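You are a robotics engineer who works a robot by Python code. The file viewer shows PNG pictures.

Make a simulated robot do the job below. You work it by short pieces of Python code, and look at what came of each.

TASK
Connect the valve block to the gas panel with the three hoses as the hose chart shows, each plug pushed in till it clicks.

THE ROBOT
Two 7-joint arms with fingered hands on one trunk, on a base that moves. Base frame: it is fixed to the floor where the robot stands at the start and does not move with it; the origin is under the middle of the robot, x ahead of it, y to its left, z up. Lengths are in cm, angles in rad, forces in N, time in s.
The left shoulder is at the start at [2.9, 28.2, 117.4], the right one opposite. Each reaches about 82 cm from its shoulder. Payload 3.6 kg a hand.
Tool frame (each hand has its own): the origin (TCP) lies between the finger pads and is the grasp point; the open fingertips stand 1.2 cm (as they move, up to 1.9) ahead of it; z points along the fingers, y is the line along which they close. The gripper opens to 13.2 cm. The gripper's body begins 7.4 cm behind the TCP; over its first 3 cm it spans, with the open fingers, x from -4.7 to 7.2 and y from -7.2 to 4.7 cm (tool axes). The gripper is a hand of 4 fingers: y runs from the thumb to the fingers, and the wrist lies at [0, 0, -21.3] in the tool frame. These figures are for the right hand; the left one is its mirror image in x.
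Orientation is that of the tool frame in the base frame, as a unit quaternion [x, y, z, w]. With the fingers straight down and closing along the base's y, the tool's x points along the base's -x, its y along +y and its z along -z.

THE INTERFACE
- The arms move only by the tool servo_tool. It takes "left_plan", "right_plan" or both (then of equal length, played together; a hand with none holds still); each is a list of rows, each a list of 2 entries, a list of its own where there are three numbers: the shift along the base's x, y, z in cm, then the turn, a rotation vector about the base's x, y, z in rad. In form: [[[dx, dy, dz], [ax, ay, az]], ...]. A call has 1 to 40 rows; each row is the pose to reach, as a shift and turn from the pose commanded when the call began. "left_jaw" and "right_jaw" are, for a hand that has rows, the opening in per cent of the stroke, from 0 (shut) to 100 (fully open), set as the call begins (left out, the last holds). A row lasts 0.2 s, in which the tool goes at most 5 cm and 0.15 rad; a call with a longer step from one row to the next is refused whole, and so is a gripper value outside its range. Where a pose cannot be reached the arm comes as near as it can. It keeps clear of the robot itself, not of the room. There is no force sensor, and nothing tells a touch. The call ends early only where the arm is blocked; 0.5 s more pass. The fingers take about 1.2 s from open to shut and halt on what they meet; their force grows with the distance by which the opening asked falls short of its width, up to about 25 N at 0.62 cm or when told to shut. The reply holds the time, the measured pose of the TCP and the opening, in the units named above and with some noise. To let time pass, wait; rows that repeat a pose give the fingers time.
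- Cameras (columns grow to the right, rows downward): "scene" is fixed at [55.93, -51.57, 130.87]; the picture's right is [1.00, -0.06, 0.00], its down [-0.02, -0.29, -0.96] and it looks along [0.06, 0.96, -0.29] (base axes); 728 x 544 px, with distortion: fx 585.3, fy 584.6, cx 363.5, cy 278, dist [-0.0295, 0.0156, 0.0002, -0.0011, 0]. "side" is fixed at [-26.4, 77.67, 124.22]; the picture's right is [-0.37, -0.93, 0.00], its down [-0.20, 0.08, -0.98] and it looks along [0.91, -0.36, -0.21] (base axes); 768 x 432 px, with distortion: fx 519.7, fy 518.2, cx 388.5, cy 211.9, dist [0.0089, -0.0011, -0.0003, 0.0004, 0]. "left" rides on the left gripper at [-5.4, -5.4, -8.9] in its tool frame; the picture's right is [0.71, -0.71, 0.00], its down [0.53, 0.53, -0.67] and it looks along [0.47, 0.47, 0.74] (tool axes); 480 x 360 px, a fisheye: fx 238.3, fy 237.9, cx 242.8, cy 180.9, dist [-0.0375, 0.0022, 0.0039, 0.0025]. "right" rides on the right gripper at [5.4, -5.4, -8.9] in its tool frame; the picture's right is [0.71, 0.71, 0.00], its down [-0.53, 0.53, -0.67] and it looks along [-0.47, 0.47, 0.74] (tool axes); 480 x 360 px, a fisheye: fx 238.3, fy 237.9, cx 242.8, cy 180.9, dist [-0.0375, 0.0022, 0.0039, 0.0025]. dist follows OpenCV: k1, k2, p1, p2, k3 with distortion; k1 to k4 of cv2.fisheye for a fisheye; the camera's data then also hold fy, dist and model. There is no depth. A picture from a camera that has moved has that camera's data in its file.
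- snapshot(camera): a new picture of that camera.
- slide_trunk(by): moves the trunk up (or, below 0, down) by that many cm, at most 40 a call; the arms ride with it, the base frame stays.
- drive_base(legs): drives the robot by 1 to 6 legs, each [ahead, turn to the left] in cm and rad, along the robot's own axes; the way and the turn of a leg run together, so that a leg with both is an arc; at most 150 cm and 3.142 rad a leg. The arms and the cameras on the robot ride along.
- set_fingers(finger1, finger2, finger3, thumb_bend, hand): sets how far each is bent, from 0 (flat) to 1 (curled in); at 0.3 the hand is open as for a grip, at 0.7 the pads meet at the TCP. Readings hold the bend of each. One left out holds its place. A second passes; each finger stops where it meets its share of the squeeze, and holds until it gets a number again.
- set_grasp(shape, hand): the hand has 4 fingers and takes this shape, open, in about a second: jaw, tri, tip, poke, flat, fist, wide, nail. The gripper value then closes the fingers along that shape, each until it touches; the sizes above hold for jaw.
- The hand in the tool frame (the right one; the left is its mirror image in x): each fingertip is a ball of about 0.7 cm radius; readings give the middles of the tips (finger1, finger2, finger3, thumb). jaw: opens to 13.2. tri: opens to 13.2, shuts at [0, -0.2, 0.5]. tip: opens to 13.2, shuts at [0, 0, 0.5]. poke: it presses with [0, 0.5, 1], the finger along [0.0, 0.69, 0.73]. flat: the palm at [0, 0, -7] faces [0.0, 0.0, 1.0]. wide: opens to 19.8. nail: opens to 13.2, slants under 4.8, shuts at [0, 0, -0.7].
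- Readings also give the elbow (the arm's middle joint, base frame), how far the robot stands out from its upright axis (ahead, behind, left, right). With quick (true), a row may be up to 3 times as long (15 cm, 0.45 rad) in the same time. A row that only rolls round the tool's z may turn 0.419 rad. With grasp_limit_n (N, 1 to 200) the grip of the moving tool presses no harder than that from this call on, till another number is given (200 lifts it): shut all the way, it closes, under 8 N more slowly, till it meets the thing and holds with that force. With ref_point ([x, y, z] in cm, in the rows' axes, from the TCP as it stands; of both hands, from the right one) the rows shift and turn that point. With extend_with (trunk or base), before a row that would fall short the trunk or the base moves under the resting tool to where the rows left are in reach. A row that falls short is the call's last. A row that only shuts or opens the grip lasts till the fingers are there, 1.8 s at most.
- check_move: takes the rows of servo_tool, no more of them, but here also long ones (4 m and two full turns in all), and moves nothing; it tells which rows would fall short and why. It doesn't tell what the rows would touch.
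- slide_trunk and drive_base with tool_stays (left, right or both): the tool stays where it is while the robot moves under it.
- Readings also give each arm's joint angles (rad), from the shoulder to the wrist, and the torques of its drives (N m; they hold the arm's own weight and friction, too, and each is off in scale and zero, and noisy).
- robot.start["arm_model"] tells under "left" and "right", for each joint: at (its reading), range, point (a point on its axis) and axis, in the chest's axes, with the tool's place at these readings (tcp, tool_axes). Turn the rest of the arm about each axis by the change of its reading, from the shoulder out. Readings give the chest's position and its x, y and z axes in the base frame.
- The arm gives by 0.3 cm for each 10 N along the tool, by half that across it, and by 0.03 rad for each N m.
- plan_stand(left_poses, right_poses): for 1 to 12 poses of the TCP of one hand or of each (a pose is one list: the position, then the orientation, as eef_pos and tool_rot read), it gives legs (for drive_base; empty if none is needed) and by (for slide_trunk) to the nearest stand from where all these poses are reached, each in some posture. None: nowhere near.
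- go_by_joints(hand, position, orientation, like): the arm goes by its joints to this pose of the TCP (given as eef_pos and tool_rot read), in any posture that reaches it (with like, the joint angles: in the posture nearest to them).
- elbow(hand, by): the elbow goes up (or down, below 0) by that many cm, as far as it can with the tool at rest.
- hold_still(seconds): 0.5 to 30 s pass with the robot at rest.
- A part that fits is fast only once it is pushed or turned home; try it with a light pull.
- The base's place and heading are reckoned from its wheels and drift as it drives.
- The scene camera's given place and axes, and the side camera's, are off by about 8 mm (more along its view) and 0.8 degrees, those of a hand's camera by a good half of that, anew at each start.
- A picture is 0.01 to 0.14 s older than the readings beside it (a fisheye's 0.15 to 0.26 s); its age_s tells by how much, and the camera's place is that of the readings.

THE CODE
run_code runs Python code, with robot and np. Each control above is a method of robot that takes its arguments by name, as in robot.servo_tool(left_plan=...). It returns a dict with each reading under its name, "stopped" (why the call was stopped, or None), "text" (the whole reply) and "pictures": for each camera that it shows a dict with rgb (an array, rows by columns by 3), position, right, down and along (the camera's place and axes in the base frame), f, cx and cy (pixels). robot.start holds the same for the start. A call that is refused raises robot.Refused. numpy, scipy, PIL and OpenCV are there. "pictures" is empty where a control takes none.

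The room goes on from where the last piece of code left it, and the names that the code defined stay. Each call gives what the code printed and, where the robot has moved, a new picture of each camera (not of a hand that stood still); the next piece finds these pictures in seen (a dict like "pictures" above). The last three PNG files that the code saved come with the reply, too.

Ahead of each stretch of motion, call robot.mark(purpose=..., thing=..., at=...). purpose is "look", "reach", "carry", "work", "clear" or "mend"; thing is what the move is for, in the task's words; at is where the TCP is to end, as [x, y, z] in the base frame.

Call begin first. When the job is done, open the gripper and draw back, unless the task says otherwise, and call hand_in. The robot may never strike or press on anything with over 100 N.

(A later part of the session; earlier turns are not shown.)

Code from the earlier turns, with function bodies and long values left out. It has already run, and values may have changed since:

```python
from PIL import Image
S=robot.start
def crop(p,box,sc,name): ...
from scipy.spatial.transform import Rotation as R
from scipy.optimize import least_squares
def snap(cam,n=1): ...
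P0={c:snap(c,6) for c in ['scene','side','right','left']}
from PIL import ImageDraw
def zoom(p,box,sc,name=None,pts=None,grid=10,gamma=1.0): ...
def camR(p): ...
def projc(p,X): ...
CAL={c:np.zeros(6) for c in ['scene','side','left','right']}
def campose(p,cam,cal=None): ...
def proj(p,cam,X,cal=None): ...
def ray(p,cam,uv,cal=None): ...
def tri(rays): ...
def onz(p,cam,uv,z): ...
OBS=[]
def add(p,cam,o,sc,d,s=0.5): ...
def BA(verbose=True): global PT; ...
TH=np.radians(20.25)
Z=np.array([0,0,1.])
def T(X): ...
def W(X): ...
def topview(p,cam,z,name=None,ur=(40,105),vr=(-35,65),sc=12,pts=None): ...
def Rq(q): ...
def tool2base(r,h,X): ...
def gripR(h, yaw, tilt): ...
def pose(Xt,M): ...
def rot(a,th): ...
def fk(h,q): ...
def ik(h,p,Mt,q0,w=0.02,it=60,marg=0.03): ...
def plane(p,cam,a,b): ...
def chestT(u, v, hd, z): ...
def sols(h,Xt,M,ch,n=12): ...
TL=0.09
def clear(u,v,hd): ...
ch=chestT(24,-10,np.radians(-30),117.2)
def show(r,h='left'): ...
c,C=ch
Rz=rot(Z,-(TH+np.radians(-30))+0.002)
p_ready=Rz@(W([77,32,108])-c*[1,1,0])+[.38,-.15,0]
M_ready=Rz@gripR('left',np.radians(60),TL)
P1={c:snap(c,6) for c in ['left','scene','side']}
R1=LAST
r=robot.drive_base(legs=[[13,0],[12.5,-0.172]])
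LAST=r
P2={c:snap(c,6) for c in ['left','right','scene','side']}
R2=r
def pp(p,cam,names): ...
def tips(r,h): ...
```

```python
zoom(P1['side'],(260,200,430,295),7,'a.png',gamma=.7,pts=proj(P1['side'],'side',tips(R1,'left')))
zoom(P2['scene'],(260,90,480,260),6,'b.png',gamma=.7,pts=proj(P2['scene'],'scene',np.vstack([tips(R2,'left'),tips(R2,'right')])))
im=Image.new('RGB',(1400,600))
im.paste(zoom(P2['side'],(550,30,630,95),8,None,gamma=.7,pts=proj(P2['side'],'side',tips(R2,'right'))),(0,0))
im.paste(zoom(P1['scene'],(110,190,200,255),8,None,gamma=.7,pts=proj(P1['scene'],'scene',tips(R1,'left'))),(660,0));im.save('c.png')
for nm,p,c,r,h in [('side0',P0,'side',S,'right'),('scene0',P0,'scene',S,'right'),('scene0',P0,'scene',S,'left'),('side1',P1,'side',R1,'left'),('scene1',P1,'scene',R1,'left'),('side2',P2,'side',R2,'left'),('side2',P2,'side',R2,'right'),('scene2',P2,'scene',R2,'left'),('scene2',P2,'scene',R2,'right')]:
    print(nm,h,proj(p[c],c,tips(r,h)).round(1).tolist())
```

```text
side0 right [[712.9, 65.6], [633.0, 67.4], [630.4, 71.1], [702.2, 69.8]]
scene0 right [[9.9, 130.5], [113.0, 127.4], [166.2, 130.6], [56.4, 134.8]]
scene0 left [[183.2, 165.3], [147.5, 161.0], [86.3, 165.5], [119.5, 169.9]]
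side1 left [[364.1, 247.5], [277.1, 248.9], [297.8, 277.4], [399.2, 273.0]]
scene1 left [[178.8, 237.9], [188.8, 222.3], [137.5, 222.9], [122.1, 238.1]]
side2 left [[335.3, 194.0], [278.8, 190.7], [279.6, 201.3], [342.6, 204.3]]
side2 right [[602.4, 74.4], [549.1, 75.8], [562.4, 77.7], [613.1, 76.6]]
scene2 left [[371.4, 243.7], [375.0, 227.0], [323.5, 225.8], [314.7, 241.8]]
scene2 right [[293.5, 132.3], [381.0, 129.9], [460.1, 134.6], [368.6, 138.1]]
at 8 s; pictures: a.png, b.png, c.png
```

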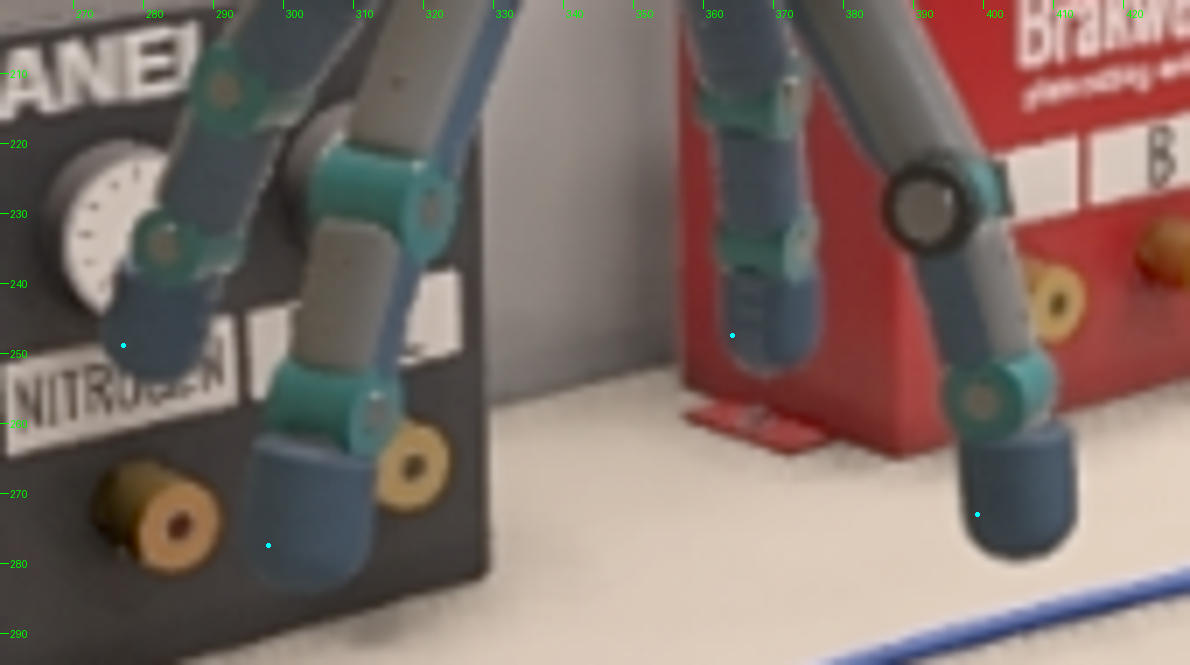

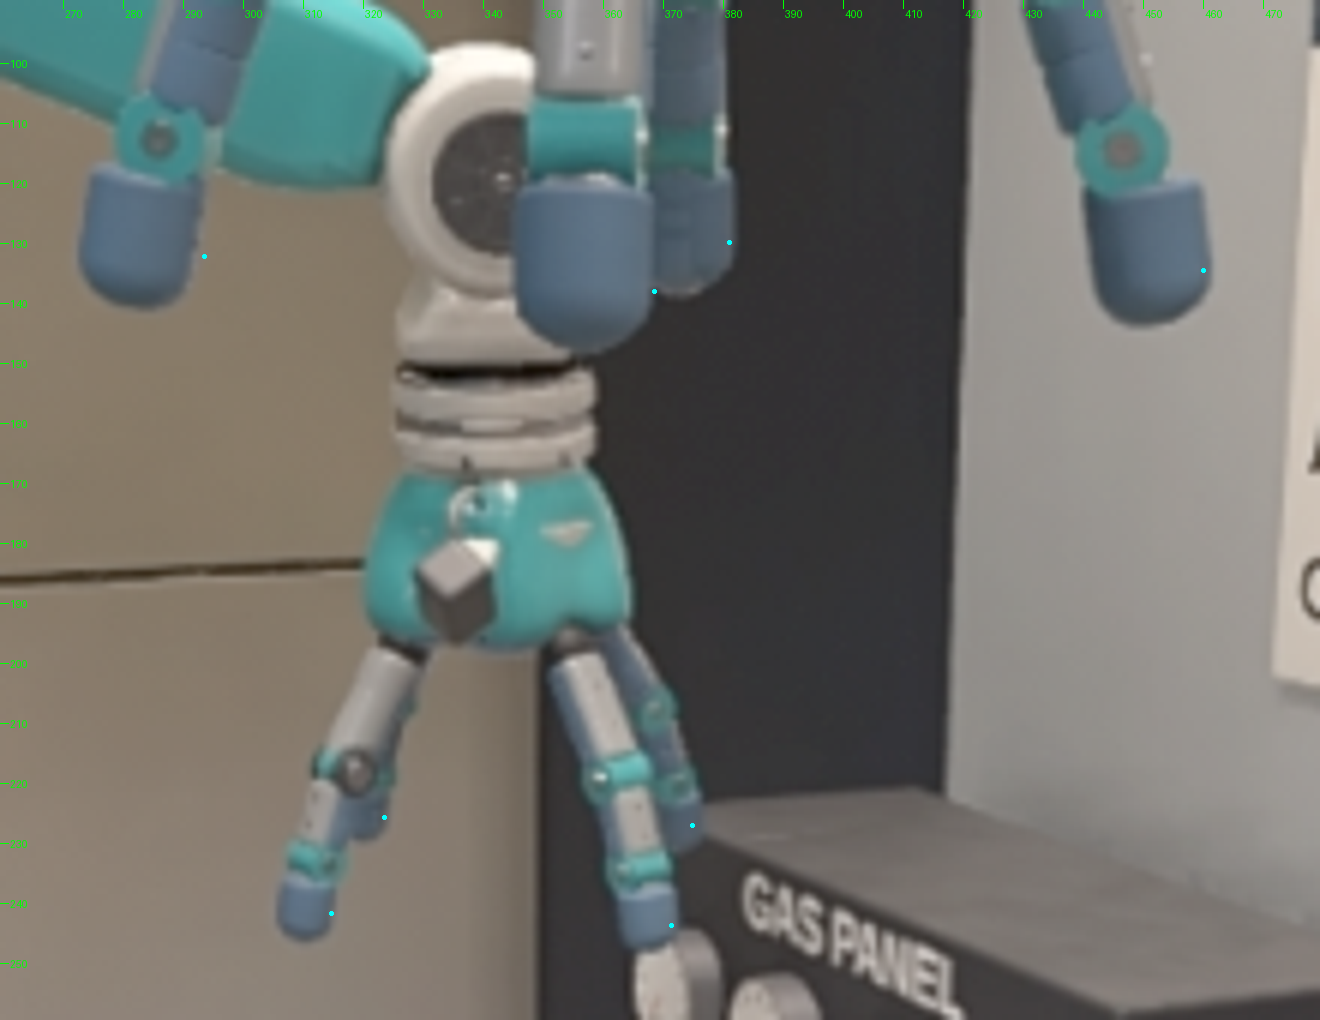

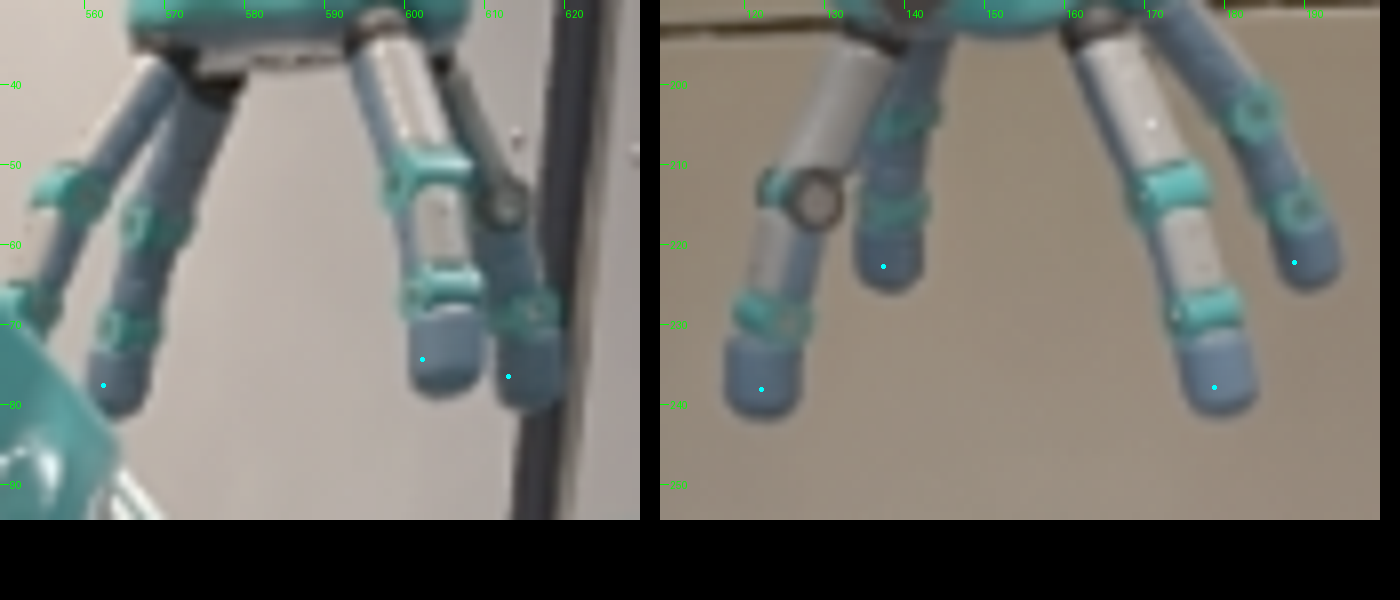

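```python
add(P1['left'],'left',(0,0),5,dict(OXY=(40,632),AIR=(160,773),gA=(45,938),ri=(186,583),ro=(253,584),ko=(797,238),gBFL=(263,789)),.5)
add(P2['left'],'left',(120,70),6,dict(NIT=(256,181),OXY=(479,434),AIR=(665,642),gO=(367,734),gA=(602,931),ri=(710,354),ro=(862,358)),.4)
add(P2['right'],'right',(170,80),6,dict(C=(291,532),B=(470,566),A=(640,600),lCBR=(190,598),lCTR=(184,640),lABL=(701,692),lATL=(707,735),vBFR=(187,492),vBFL=(698,591),vTFR=(124,812),vTFL=(759,909),bo=(483,103),bi=(457,191)),.5)
for p in (P0['left'],P0['right'],P1['left']): p['pre']=True
KN=[]
def addk(p,cam,r,h,o,sc,d,pre,s=.7):
    X=tips(r,h)
    for i,v in d.items(): KN.append((X[i],p,cam,np.array(o)+np.array(v)/sc-.5,s,pre))
addk(P0['side'],'side',S,'left',(420,0),7,{0:(338,813),1:(182,833),2:(824,838),3:(902,817)},1)
addk(P0['scene'],'scene',S,'right',(0,0),6,{0:(62,780),1:(688,765),2:(1008,784),3:(335,806)},1,1.5)
addk(P0['scene'],'scene',S,'left',(0,0),6,{0:(1116,990),1:(899,964),2:(526,990),3:(729,1021)},1)
addk(P1['side'],'side',R1,'left',(260,200),7,{0:(770,335),1:(155,345),2:(308,545),3:(1018,514)},1,1)
addk(P1['scene'],'scene',R1,'left',(110,190),8,{0:(561,387),1:(650,264),2:(229,266),3:(103,390)},1)
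addk(P2['side'],'side',R2,'left',(260,110),8,{2:(190,742),3:(704,770)},0,.5)
addk(P2['side'],'side',R2,'right',(550,30),8,{0:(446,372),2:(117,394),3:(530,386)},0)
addk(P2['scene'],'scene',R2,'left',(260,90),6,{0:(648,926),1:(678,828),2:(362,818),3:(304,917)},0,.5)
addk(P2['scene'],'scene',R2,'right',(260,90),6,{0:(135,262),1:(682,255),2:(1148,278),3:(583,300)},0,1.5)
DR=np.zeros(3); NU={}
FO=[]  # points known in the left tool frame, seen by the left camera
def BA(verbose=True,only=None):
    global PT,DR,NU
    names=sorted({o[0] for o in OBS}); names=[n for n in names if sum(o[0]==n for o in OBS)>1]
    X0=np.array([PT[n] if n in PT else tri([ray(o[1],o[2],o[3]) for o in OBS if o[0]==n])[0] for n in names])
    cams=list(CAL); sig={c:np.array([.6,.6,.9,.009,.009,.009]) if c in('scene','side') else np.array([.3,.3,.4,.005,.005,.005]) for c in cams}
    G={}
    for n,p,c,uv,s in OBS:
        if n in names: G.setdefault(id(p),[p,c,[],[],[]]); g=G[id(p)]; g[2].append(names.index(n)); g[3].append(uv); g[4].append(s)
    hp=[k for k in G if G[k][1] in('left','right')]; ns=np.array([.04,.04,.04,.0015,.0015,.0015])
    o1=27+6*len(hp)
    def f(x):
        cal={c:x[6*i:6*i+6] for i,c in enumerate(cams)}; dr=x[24:27]; Rd=rot(Z,dr[2]); td=np.r_[dr[:2],0]
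        X=x[o1:].reshape(-1,3); r=[]
        for k,(p,c,idx,uv,s) in G.items():
            Y=X[idx]; cc=cal[c]
            if p.get('pre'): Y=(Y-td)@Rd
            if k in hp: j=hp.index(k); cc=cc+x[27+6*j:33+6*j]
            r.append(((proj(p,c,Y,cc)-np.array(uv))/np.array(s)[:,None]).ravel())
        for Y,p,c,uv,s,pre in KN:
            if pre: Y=Rd@Y+td
            r.append((proj(p,c,Y,cal[c])[0]-uv)/s)
        for c in cams: r.append(cal[c]/sig[c])
        r.append(dr/[1,1,.02]); r.append((x[27:o1].reshape(-1,6)/ns).ravel())
        return np.concatenate(r)
    s=least_squares(f,np.r_[np.concatenate([CAL[c] for c in cams]),DR,np.zeros(6*len(hp)),X0.ravel()],x_scale='jac',loss='soft_l1',f_scale=2)
    for i,c in enumerate(cams): CAL[c]=s.x[6*i:6*i+6]
    DR=s.x[24:27]; NU={k:s.x[27+6*j:33+6*j] for j,k in enumerate(hp)}
    PT={n:s.x[o1:].reshape(-1,3)[i] for i,n in enumerate(names)}
    cov=np.linalg.inv(s.jac.T@s.jac); sd=np.sqrt(np.diag(cov))
    if verbose:
        print('rms',np.sqrt(np.mean(s.fun**2)),'max',np.abs(s.fun).max(),'drift',DR)
        for i,c in enumerate(cams): print(c,CAL[c][:3],CAL[c][3:]*1000,sd[6*i:6*i+3])
        for n in (only or names): i=names.index(n); print(n,T(PT[n]),sd[o1+3*i:o1+3*i+3])
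        print([ (NU[k]*[1,1,1,1000,1000,1000]).round(2).tolist() for k in hp])
    return s
SK=['AIR','OXY','NIT','FUEL','A','B','C']
s=BA(only=SK+['ri','ro','bi','bo','ki','ko','gBFL','gBFR','vBFL','vBFR','tc','gA','gF'])
```

```text
rms 0.5584034537450439 max 2.249739802364047 drift [ 0.778 -0.016  0.   ]
scene [ 1.335 -0.194 -0.395] [ 4.68  12.921 -6.269] [0.12  0.107 0.223]
side [-0.716 -0.084  1.048] [ 4.139  6.077 -0.303] [0.224 0.092 0.155]
left [-0.302  0.303  0.826] [-3.316 -1.671 -2.076] [0.119 0.138 0.124]
right [-0.106 -0.03   0.045] [-2.097  2.397 -1.056] [0.21  0.207 0.159]
AIR [89.146 47.055 90.51 ] [0.082 0.098 0.077]
OXY [89.149 39.117 90.503] [0.078 0.091 0.076]
NIT [89.144 31.165 90.486] [0.078 0.087 0.079]
FUEL [89.165 23.168 90.496] [0.084 0.094 0.08 ]
A [89.184 -3.741 90.556] [0.099 0.1   0.093]
B [ 89.212 -11.7    90.564] [0.11  0.104 0.098]
C [ 89.242 -19.669  90.601] [0.123 0.112 0.107]
ri [85.219 42.534 86.044] [0.095 0.096 0.097]
ro [81.92  44.557 86.011] [0.094 0.094 0.093]
bi [ 74.035 -16.457  86.037] [0.105 0.144 0.139]
bo [ 70.033 -16.475  86.066] [0.099 0.143 0.14 ]
ki [60.069 45.572 85.933] [0.139 0.097 0.101]
ko [56.242 45.637 85.99 ] [0.136 0.1   0.1  ]
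gBFL [92.111 51.881 85.242] [0.174 0.15  0.142]
gBFR [92.247 18.413 85.237] [0.161 0.173 0.15 ]
vBFL [92.185  1.034 85.21 ] [0.148 0.161 0.156]
vBFR [ 92.362 -24.514  85.253] [0.177 0.161 0.173]
tc [45.537 57.788 84.946] [0.207 0.441 0.309]
gA [90.546 47.119 98.734] [0.082 0.098 0.069]
gF [90.645 23.185 98.742] [0.082 0.093 0.073]
[[0.01, -0.01, -0.01, 0.96, 0.91, -0.21], [0.01, -0.0, 0.0, 0.17, 1.19, -0.32], [0.0, 0.01, 0.0, -0.56, -0.41, 0.2], [-0.02, -0.0, -0.0, 0.1, -0.89, -0.07], [-0.01, 0.01, 0.01, -1.18, -0.68, 0.11]]
at 8 s; pictures: none, as the robot has not moved
```

```python
for r_,p_ in [(S,P0['left']),(R1,P1['left']),(R2,P2['left']),(S,S['pictures']['left']),(R2,R2['pictures'].get('left',P2['left']))]:
    M=Rq(r_['left_tool_rot']); print(M.T@(p_['position']-np.array(r_['left_eef_pos'])),(M.T@camR(p_)).T.ravel())
a_=np.arctan2(np.hypot(.4720,.4720),.7446); 
al=np.array([np.sin(a_)/2**.5,np.sin(a_)/2**.5,np.cos(a_)]); rt=np.array([1,-1,0])/2**.5
CM=np.array([rt,np.cross(al,rt),al]).T; CP=np.array([-5.41,-5.41,-8.9])
def toolpose(p):
    M=camR(p)@CM.T; return p['position']-M@CP,M
PROF=[(1.7,0.02),(1.62,.23),(1.35,.37),(0,.37),(0,.97),(-.7,.97),(-.7,.9),(-3.3,.9),(-3.8,.75),(-4.1,.4)]
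def dirv(yaw,pitch=0): return W([np.cos(yaw)*np.cos(pitch),np.sin(yaw)*np.cos(pitch),np.sin(pitch)])
def rings(c,d,prof=None,n=24):
    e1=np.cross(d,Z);e1/=np.linalg.norm(e1);e2=np.cross(d,e1);a=np.linspace(0,2*np.pi,n+1)
    return [c+s*d+r*(np.outer(np.cos(a),e1)+np.outer(np.sin(a),e2)) for s,r in (prof or PROF)]
def overlay(p,cam,curves,sc=8,name=None,pad=12,gamma=.8,box=None,pts=None):
    uv=[proj(p,cam,c) for c in curves]; A=np.vstack(uv)
    if box is None: box=[int(A[:,0].min()-pad),int(A[:,1].min()-pad),int(A[:,0].max()+pad),int(A[:,1].max()+pad)]
    im=zoom(p,box,sc,None,gamma=gamma,pts=pts); d=ImageDraw.Draw(im)
    for u in uv: d.line([tuple((q-box[:2]+.5)*sc) for q in u],fill=(0,255,255))
    if name: im.save(name)
    print('box',box,'sc',sc)
    return im
p=P2['left']
def plug_from(p,cam,tip,back,z=86.05):
    a=onz(p,cam,tip,z);b=onz(p,cam,back,z);d=(a-b)/np.linalg.norm(a-b)
    print('len',np.linalg.norm(a-b),'yaw',np.degrees(np.arctan2(T(d)[1],T(d)[0])),'collar',T(a-1.35*d)); return a-1.35*d,d
px=lambda o,sc,v:np.array(o)+np.array(v)/sc-.5
c_ri,d_ri=plug_from(p,'left',px((120,70),6,(710,354)),px((120,70),6,(713,180)))
c_ro,d_ro=plug_from(p,'left',px((120,70),6,(862,358)),px((120,70),6,(882,182)))
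overlay(p,'left',rings(c_ri,d_ri)+rings(c_ro,d_ro),14,'a.png')
t_,M_=toolpose(p)
overlay(p,'left',[np.array([t_+M_@(np.array(f)+.7*np.array(e)) for e in [(np.cos(a),np.sin(a),0) for a in np.linspace(0,6.3,30)]]) for f in R2['left_fingertips']],3,'b.png',box=[60,20,440,280],pts=proj(p,'left',t_+np.array(R2['left_fingertips'])@M_.T))
```

```text
[-5.511 -5.417 -8.869] [ 0.706 -0.708  0.002  0.527  0.524 -0.669  0.473  0.473  0.743]
[-5.412 -5.306 -8.798] [ 0.708 -0.707 -0.002  0.525  0.528 -0.668  0.473  0.471  0.744]
[-5.435 -5.358 -8.898] [ 0.708 -0.706 -0.001  0.526  0.528 -0.667  0.472  0.472  0.745]
[-5.511 -5.417 -8.869] [ 0.706 -0.708  0.002  0.527  0.524 -0.669  0.473  0.473  0.743]
[-5.435 -5.358 -8.898] [ 0.708 -0.706 -0.001  0.526  0.528 -0.667  0.472  0.472  0.745]
len 5.032730428947774 yaw 58.377314719235265 collar [84.436 41.409 86.05 ]
len 5.125969768144342 yaw 57.46191418210509 collar [81.14  43.433 86.05 ]
box [219, 83, 284, 143] sc 14
box [60, 20, 440, 280] sc 3
at 8 s; pictures: a.png, b.png
```

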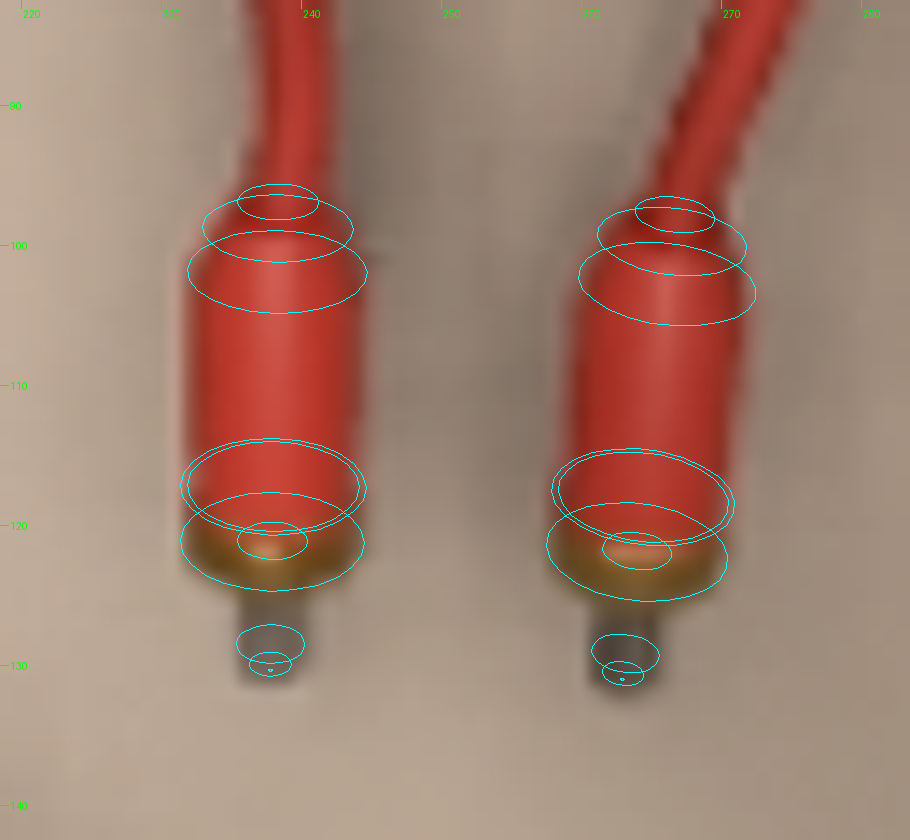

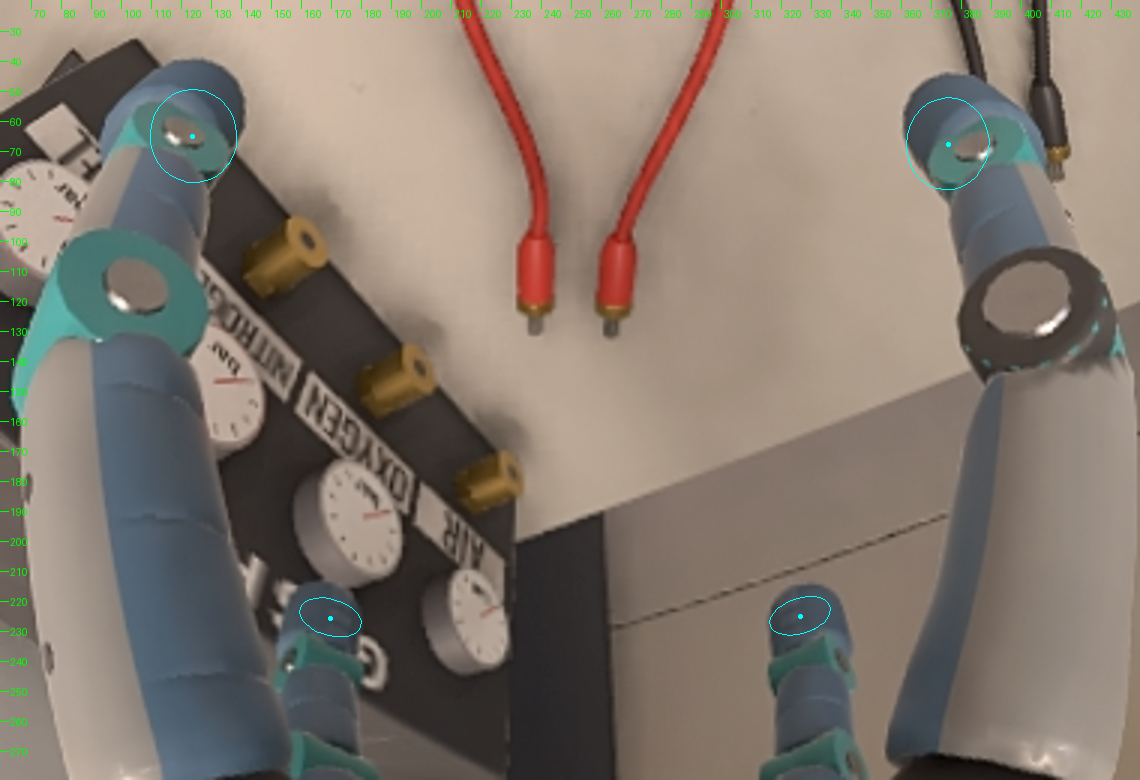

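```python
from scipy.interpolate import PchipInterpolator, CubicSpline
from scipy.spatial.transform import Slerp
CP=np.array([-5.42,-5.39,-8.87])
def meas(r): return np.array(r['left_eef_pos']),Rq(r['left_tool_rot'])
CMD=list(meas(LAST))
def plan(wps,step=3.0,rstep=.12,start=None,ease=True,nmin=1):
    p0,M0=start or CMD
    Pp=np.array([p0]+[w[0] for w in wps]); Ms=[M0]+[w[1] for w in wps]
    ang=[np.linalg.norm(R.from_matrix(b@a.T).as_rotvec()) for a,b in zip(Ms,Ms[1:])]
    seg=np.maximum(np.maximum(np.linalg.norm(np.diff(Pp,axis=0),axis=1)/step,np.array(ang)/rstep),1e-3)
    s=np.r_[0,np.cumsum(seg)]; f=PchipInterpolator(s,Pp); sl=Slerp(s,R.from_matrix(Ms))
    n=max(nmin,int(np.ceil(s[-1]))+(2 if ease and s[-1]>2 else 0))
    w=np.ones(n)
    if ease and n>4: w[0]=w[-1]=.35; w[1]=w[-2]=.75
    ts=np.minimum(np.cumsum(w)/w.sum()*s[-1],s[-1])
    return [[list(map(float,f(t)-p0)),list(map(float,R.from_matrix(sl(t).as_matrix()@M0.T).as_rotvec()))] for t in ts]
def move(wps,step=3.0,rstep=.12,jaw=None,hold=0,check=True,nmin=1,ease=True,**kw):
    global CMD,LAST
    rows=plan(wps,step,rstep,nmin=nmin,ease=ease); rows+= [rows[-1]]*hold
    if check:
        c=robot.check_move(left_plan=rows); print('check:',c['text'])
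        if 'short' in c['text'] and not c['text'].lower().startswith(('no','all')): print('NOT MOVED'); return None
    if jaw is not None: kw['left_jaw']=jaw
    r=robot.servo_tool(left_plan=rows,**kw); LAST=r
    CMD=[np.array(wps[-1][0],float),wps[-1][1]]
    if r['stopped']: CMD=list(meas(r)); print(r['text'])
    p,M=meas(r); show(r); print(len(rows),'rows; err',T(p-CMD[0]),T(R.from_matrix(M@CMD[1].T).as_rotvec())*1000)
    return r
TL=0.08
def grasp_pose(c,d,z=87.1,back=2.8,side=0):
    yaw=np.arctan2(T(d)[1],T(d)[0]); M=gripR('left',yaw,TL); d=dirv(yaw)
    p=c-(back+1.0*np.sin(TL))*d+side*np.cross(Z,d); p[2]=z
    return p,M
g,Mg=grasp_pose(c_ri,d_ri,side=-.1); print(T(g))
rows=plan([(g+[0,0,11]-1.0*d_ri,Mg),(g+[0,0,4],Mg)])
print(robot.check_move(left_plan=rows))
```

```text
[83.012 38.904 87.1  ]
{'stopped': None, 'text': 'every row is in reach\nleft fingertips at the last pose, as now bent (base frame): [[68.6, 59.1, 90.1], [70.6, 69.2, 90.9], [60.5, 71.3, 90.9], [58.5, 61.2, 90.1]]', 'every row is in reach': '', 'left fingertips at the last pose, as now bent (base frame)': [[68.6, 59.1, 90.1], [70.6, 69.2, 90.9], [60.5, 71.3, 90.9], [58.5, 61.2, 90.1]], 'pictures': {}}
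at 8 s; pictures: scene, side
```

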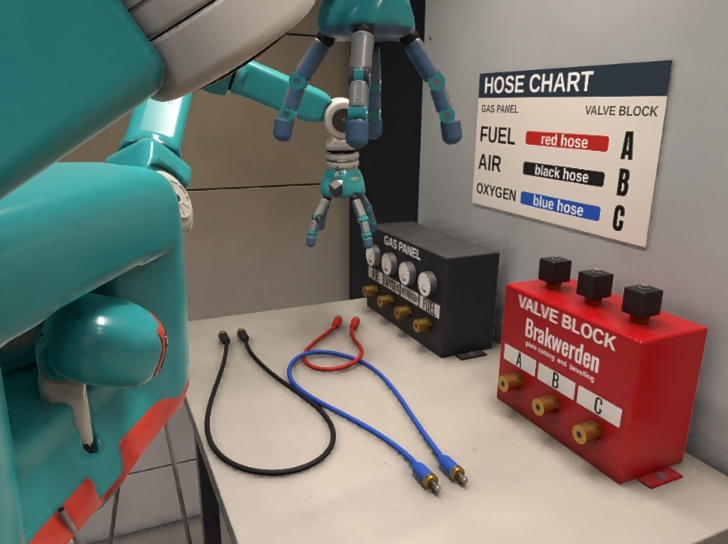

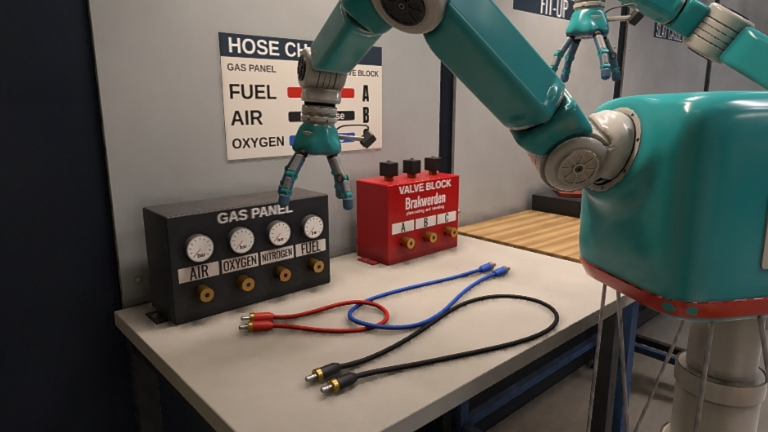

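```python
def move(wps,step=3.0,rstep=.12,jaw=None,hold=0,check=True,nmin=1,ease=True,**kw):
    global CMD,LAST
    rows=plan(wps,step,rstep,nmin=nmin,ease=ease); rows+= [rows[-1]]*hold
    if check:
        c=robot.check_move(left_plan=rows)
        if not c['text'].startswith('every row is in reach'): print('NOT MOVED',c['text']); return None
    if jaw is not None: kw['left_jaw']=jaw
    r=robot.servo_tool(left_plan=rows,**kw); LAST=r
    CMD=[np.array(wps[-1][0],float),wps[-1][1]]
    if r['stopped']: CMD=list(meas(r)); print(r['text'])
    p,M=meas(r); show(r); print(len(rows),'rows; err',T(p-CMD[0]),T(R.from_matrix(M@CMD[1].T).as_rotvec())*1000)
    return r
def mark(pu,th,p): robot.mark(purpose=pu,thing=th,at=[float(x) for x in p])
mark('reach','red hose plug',g)
r=move([(g+[0,0,11]-1.5*d_ri,Mg),(g+[0,0,4],Mg)],jaw=36.5)
print(r['left_fingertips'],r['left_bend'])
P3={c:snap(c,5) for c in ['left','scene','side']}; R3=r
p=P3['left']
overlay(p,'left',rings(c_ri,d_ri)+rings(c_ro,d_ro),4,'a.png',box=[90,40,400,300],pts=np.vstack([proj(p,'left',tips(r,'left')),pp(p,'left',['AIR','OXY'])]))
```

```text
t 10.3 stop None T [83.169 38.941 91.05 ] w 4.78 q [0.339, 1.958, -1.019, 1.491, 2.012, -0.949, 0.401] elb [ 57.377  37.765 127.35 ]
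9 rows; err [ 0.157  0.037 -0.05 ] [-0.649  8.211 -2.236]
[[-3.03, 0.05, 0.56], [0.02, 3.03, 0.52], [2.96, 0.01, 0.41], [0.02, -3.11, 0.44]] [0.56, 0.56, 0.56, 0.56]
box [90, 40, 400, 300] sc 4
at 10 s; pictures: scene, left, side, a.png
```

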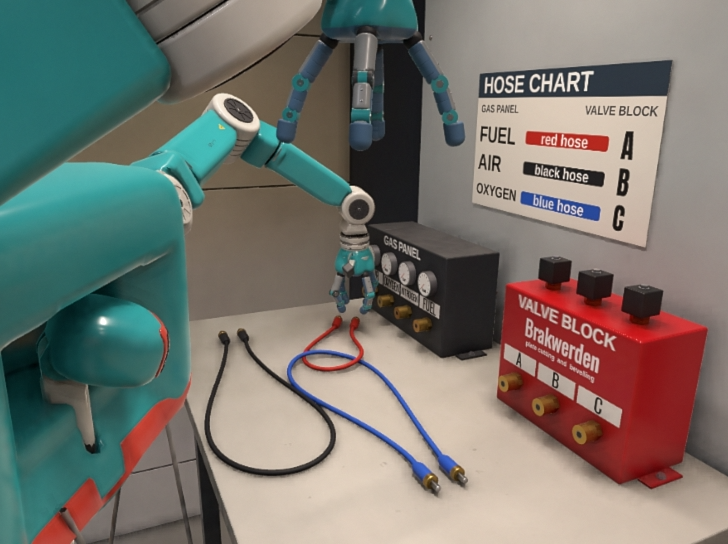

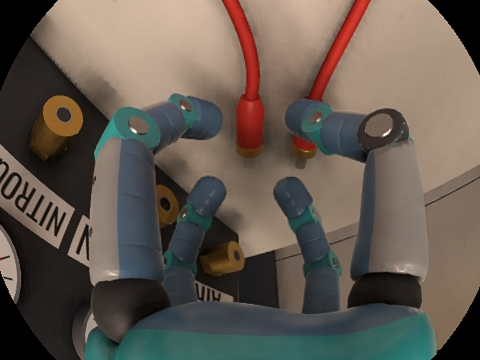

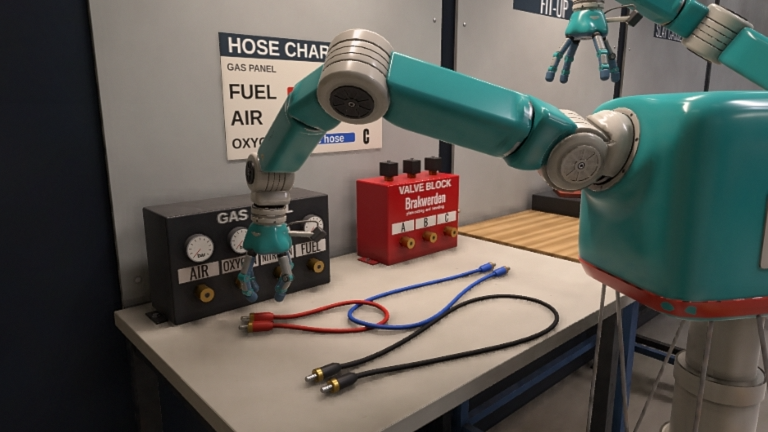

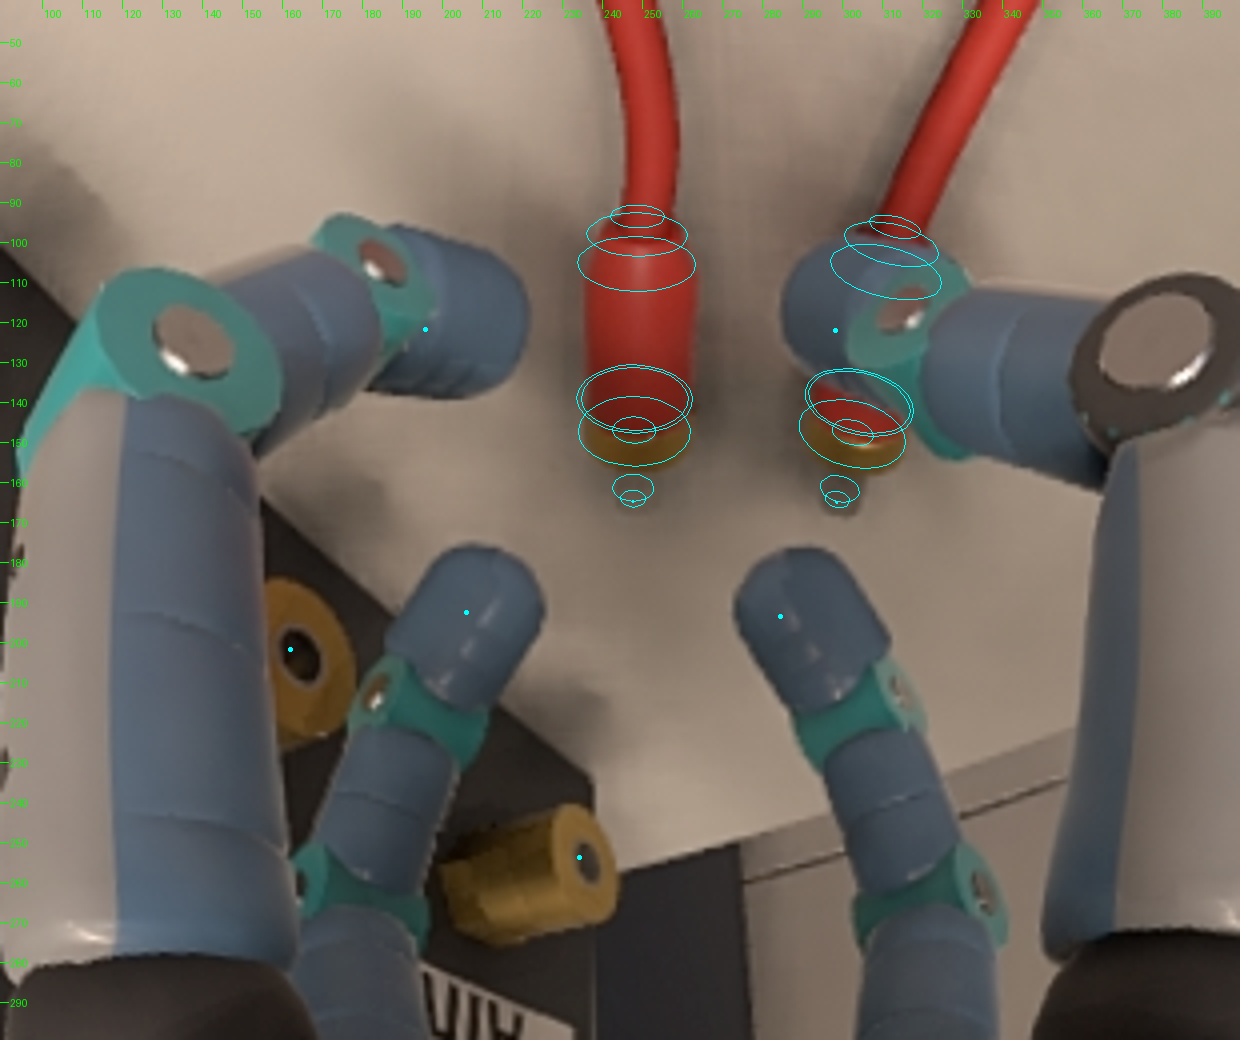

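```python
im=Image.new('RGB',(1500,1000))
im.paste(zoom(P2['left'],(140,205,200,300),10,None,gamma=.7),(0,0)); im.paste(zoom(P2['left'],(300,205,360,300),10,None,gamma=.7),(700,0)); im.save('a.png')
zoom(P3['left'],(150,85,345,285),6,'b.png',gamma=.7)
zoom(P3['left'],(20,80,110,170),8,'c.png',gamma=.7,pts=pp(P3['left'],'left',['NIT']))
```

```text
at 10 s; pictures: a.png, b.png, c.png
```

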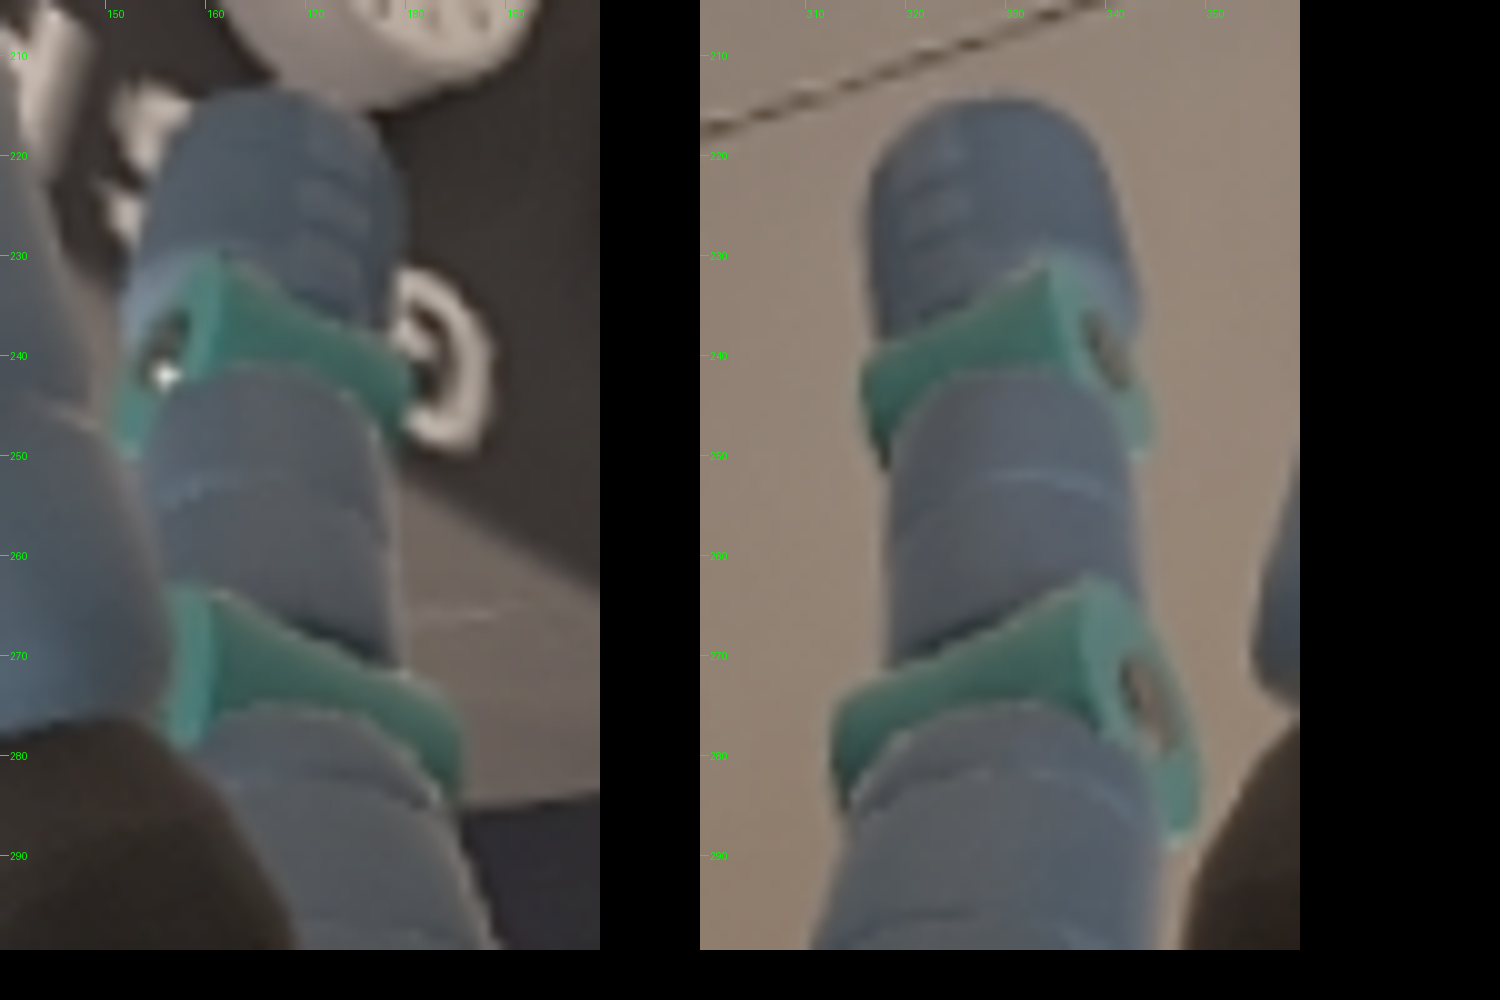

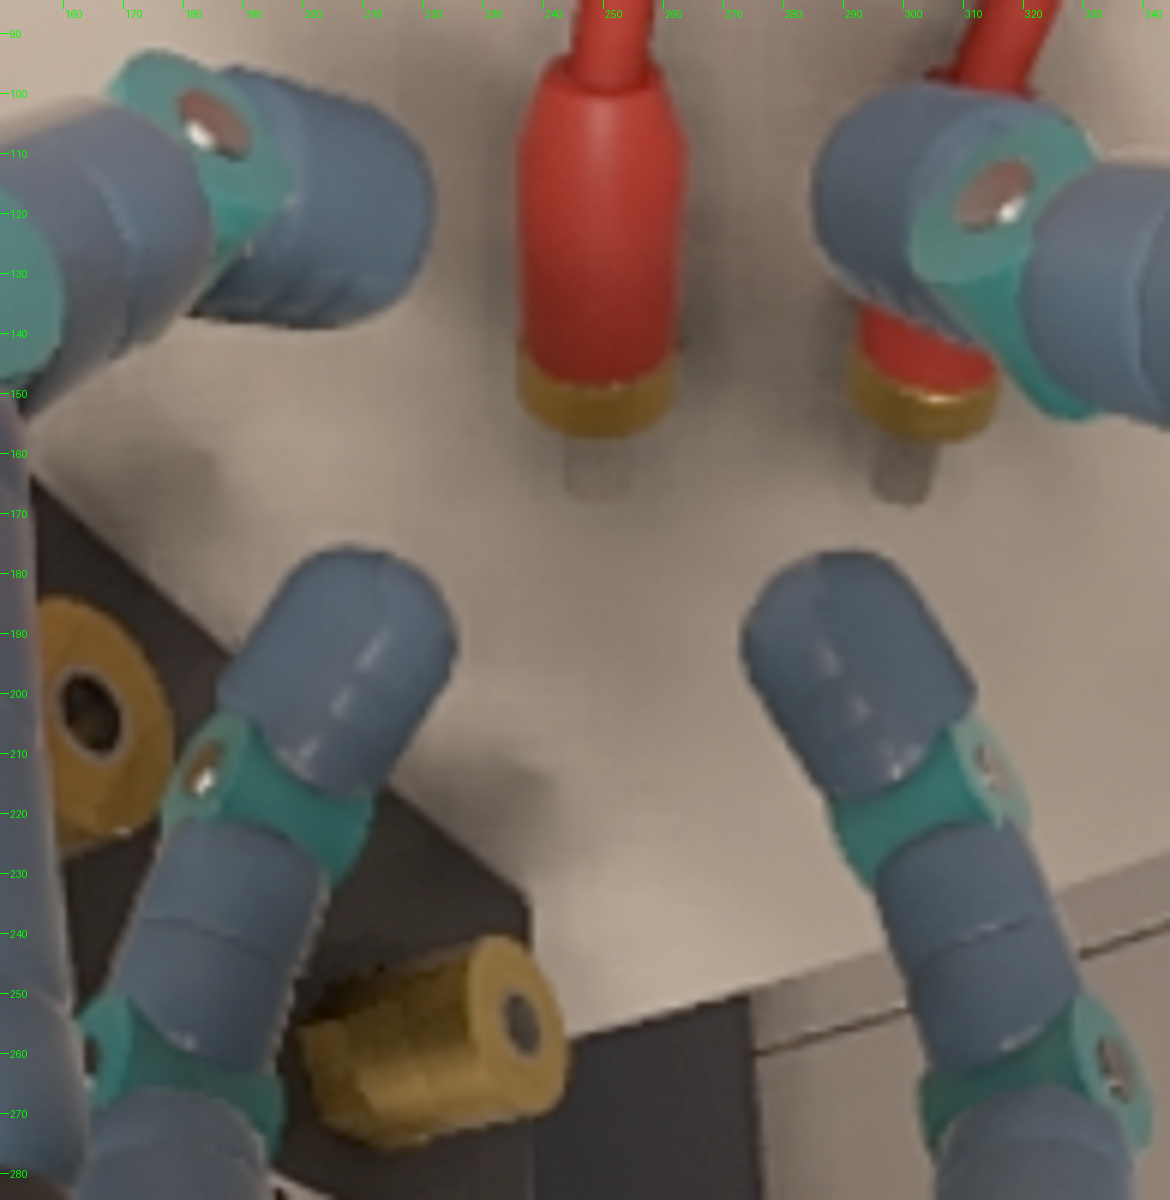

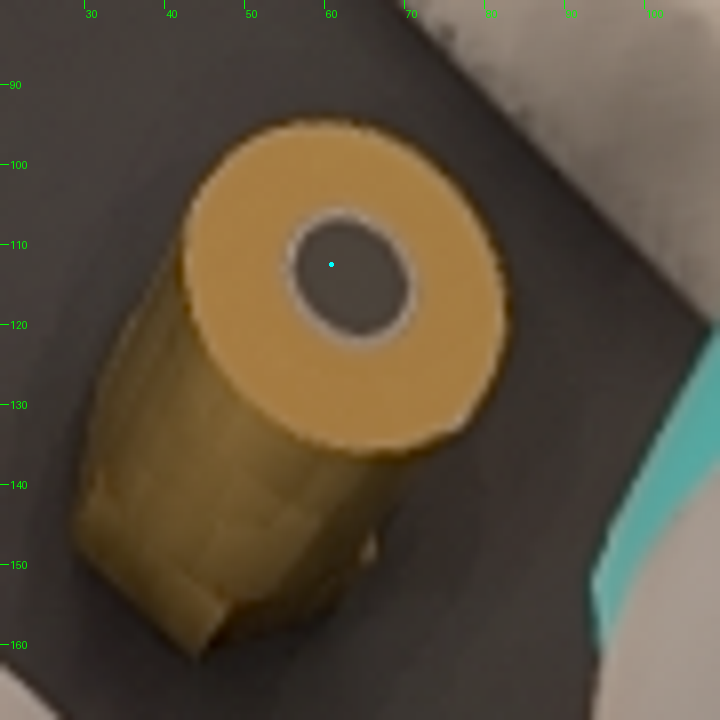

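```python
t_,M_=toolpose(P3['left']); print(T(t_),T(R3['left_eef_pos']),T(CMD[0]),T(R.from_matrix(M_@CMD[1].T).as_rotvec())*1000)
for i in range(4):
    q=robot.snapshot(camera='left')['pictures']['left']; print(q['position'],q['along'],q['age_s'])
print(R3['pictures'].keys())
if 'left' in R3['pictures']: print(R3['pictures']['left']['position'],R3['pictures']['left']['along'])
print(proj(P3['left'],'left',t_+np.array([[-3.05,0,.5],[0,3.05,.5],[3.05,0,.5],[0,-3.05,.5]])@M_.T))
```

```text
[83.02  39.067 91.075] [83.169 38.941 91.05 ] [83.012 38.904 91.1  ] [ 2.465  2.699 -1.654]
[62.76 57.21 99.3 ] [ 0.142  0.711 -0.688] 0.165
[62.76 57.21 99.3 ] [ 0.142  0.711 -0.688] 0.165
[62.76 57.21 99.3 ] [ 0.142  0.711 -0.688] 0.165
[62.76 57.21 99.3 ] [ 0.142  0.711 -0.688] 0.165
dict_keys([])
[[200.295 122.175]
 [209.045 193.791]
 [289.018 193.878]
 [300.899 122.939]]
at 10 s; pictures: none, as the robot has not moved
```

```python
add(P3['left'],'left',(20,80),8,dict(NIT=(352,279)),.4)
add(P3['left'],'left',(150,85),6,dict(OXY=(92,714),AIR=(521,1024)),.4)
add(P3['left'],'left',(150,85),6,dict(ri=(596,476),ro=(903,480)),.9)
s=BA(only=SK+['ri','ro','bi','bo','ki','ko','gBFL','gBFR'])
p=P3['left']
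c_ri,d_ri=plug_from(p,'left',px((150,85),6,(596,474)),px((150,85),6,(607,80)),86.03)
PROF=[(1.7,0.02),(1.62,.23),(1.35,.36),(0,.36),(0,.93),(-.75,.93),(-.75,.86),(-3.0,.86),(-3.9,.6),(-3.9,.4)]
overlay(p,'left',rings(c_ri,d_ri),10,'a.png')
```

```text
rms 0.563829285846116 max 2.22998710010043 drift [0.774 0.002 0.   ]
scene [ 1.338 -0.188 -0.381] [ 4.728 12.813 -6.002] [0.119 0.105 0.211]
side [-0.747 -0.096  1.051] [ 3.972  6.351 -0.262] [0.222 0.091 0.148]
left [-0.428  0.193  0.746] [-4.962  1.069 -2.959] [0.094 0.092 0.093]
right [-0.101 -0.034  0.045] [-1.976  2.421 -0.955] [0.21  0.207 0.159]
AIR [89.116 47.074 90.531] [0.075 0.094 0.073]
OXY [89.133 39.13  90.493] [0.073 0.088 0.072]
NIT [89.134 31.166 90.47 ] [0.077 0.081 0.073]
FUEL [89.156 23.175 90.493] [0.082 0.092 0.079]
A [89.172 -3.734 90.549] [0.096 0.099 0.09 ]
B [ 89.199 -11.694  90.557] [0.106 0.104 0.095]
C [ 89.228 -19.663  90.593] [0.118 0.112 0.103]
ri [85.196 42.553 86.063] [0.082 0.093 0.092]
ro [81.908 44.577 86.035] [0.082 0.091 0.088]
bi [ 74.023 -16.449  86.033] [0.103 0.143 0.135]
bo [ 70.023 -16.466  86.063] [0.097 0.143 0.136]
ki [60.106 45.564 85.916] [0.136 0.095 0.1  ]
ko [56.3   45.608 85.956] [0.132 0.099 0.101]
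gBFL [92.088 51.899 85.251] [0.173 0.147 0.141]
gBFR [92.235 18.42  85.233] [0.16  0.173 0.148]
[[0.01, -0.01, -0.01, 0.95, 0.87, -0.21], [0.01, -0.01, 0.0, 0.49, 0.98, -0.25], [0.01, 0.02, 0.0, -0.82, -0.39, 0.16], [0.0, 0.02, 0.01, -1.0, 0.13, 0.17], [-0.01, 0.01, 0.01, -1.16, -0.63, 0.13], [-0.03, -0.02, -0.01, 0.9, -0.59, -0.34]]
len 5.374853471268275 yaw 58.16894395467099 collar [84.489 41.502 86.03 ]
box [223, 83, 276, 180] sc 10
at 10 s; pictures: a.png
```

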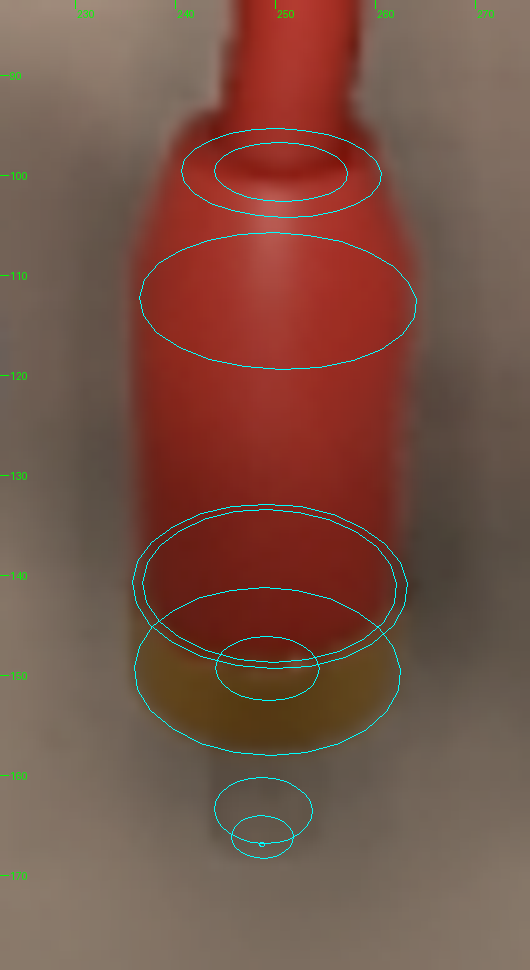

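```python
PROF=[(1.7,0.02),(1.62,.23),(1.35,.36),(0,.36),(0,.93),(-.75,.93),(-.75,.87),(-3.2,.87),(-4.15,.6),(-4.15,.4)]
def grasp_pose(c,d,z=86.5,back=2.7,side=0):
    yaw=np.arctan2(T(d)[1],T(d)[0]); M=gripR('left',yaw,TL); d=dirv(yaw)
    p=c-(back+.5*np.sin(TL))*d+side*np.cross(Z,d); p[2]=z
    return p,M
g,Mg=grasp_pose(c_ri,d_ri,side=-.05); print(T(g))
r=move([(g,Mg)],step=1.5)
P4={c:snap(c,3) for c in ['left']}
t_,M_=toolpose(P4['left']); print(T(t_),r['left_fingertips'])
overlay(P4['left'],'left',rings(c_ri,d_ri),5,'a.png',box=[150,80,350,260])
```

```text
[83.087 39.147 86.5  ]
t 12.0 stop None T [83.127 39.031 86.51 ] w 4.79 q [0.312, 1.857, -1.038, 1.44, 1.955, -0.89, 0.419] elb [ 58.515  38.102 124.58 ]
6 rows; err [ 0.041 -0.117  0.01 ] [-0.635  8.212  1.4  ]
[83.193 39.033 86.452] [[-3.09, 0.05, 0.48], [-0.01, 3.06, 0.45], [3.06, 0.03, 0.6], [0.02, -3.11, 0.44]]
box [150, 80, 350, 260] sc 5
at 12 s; pictures: scene, left, side, a.png
```

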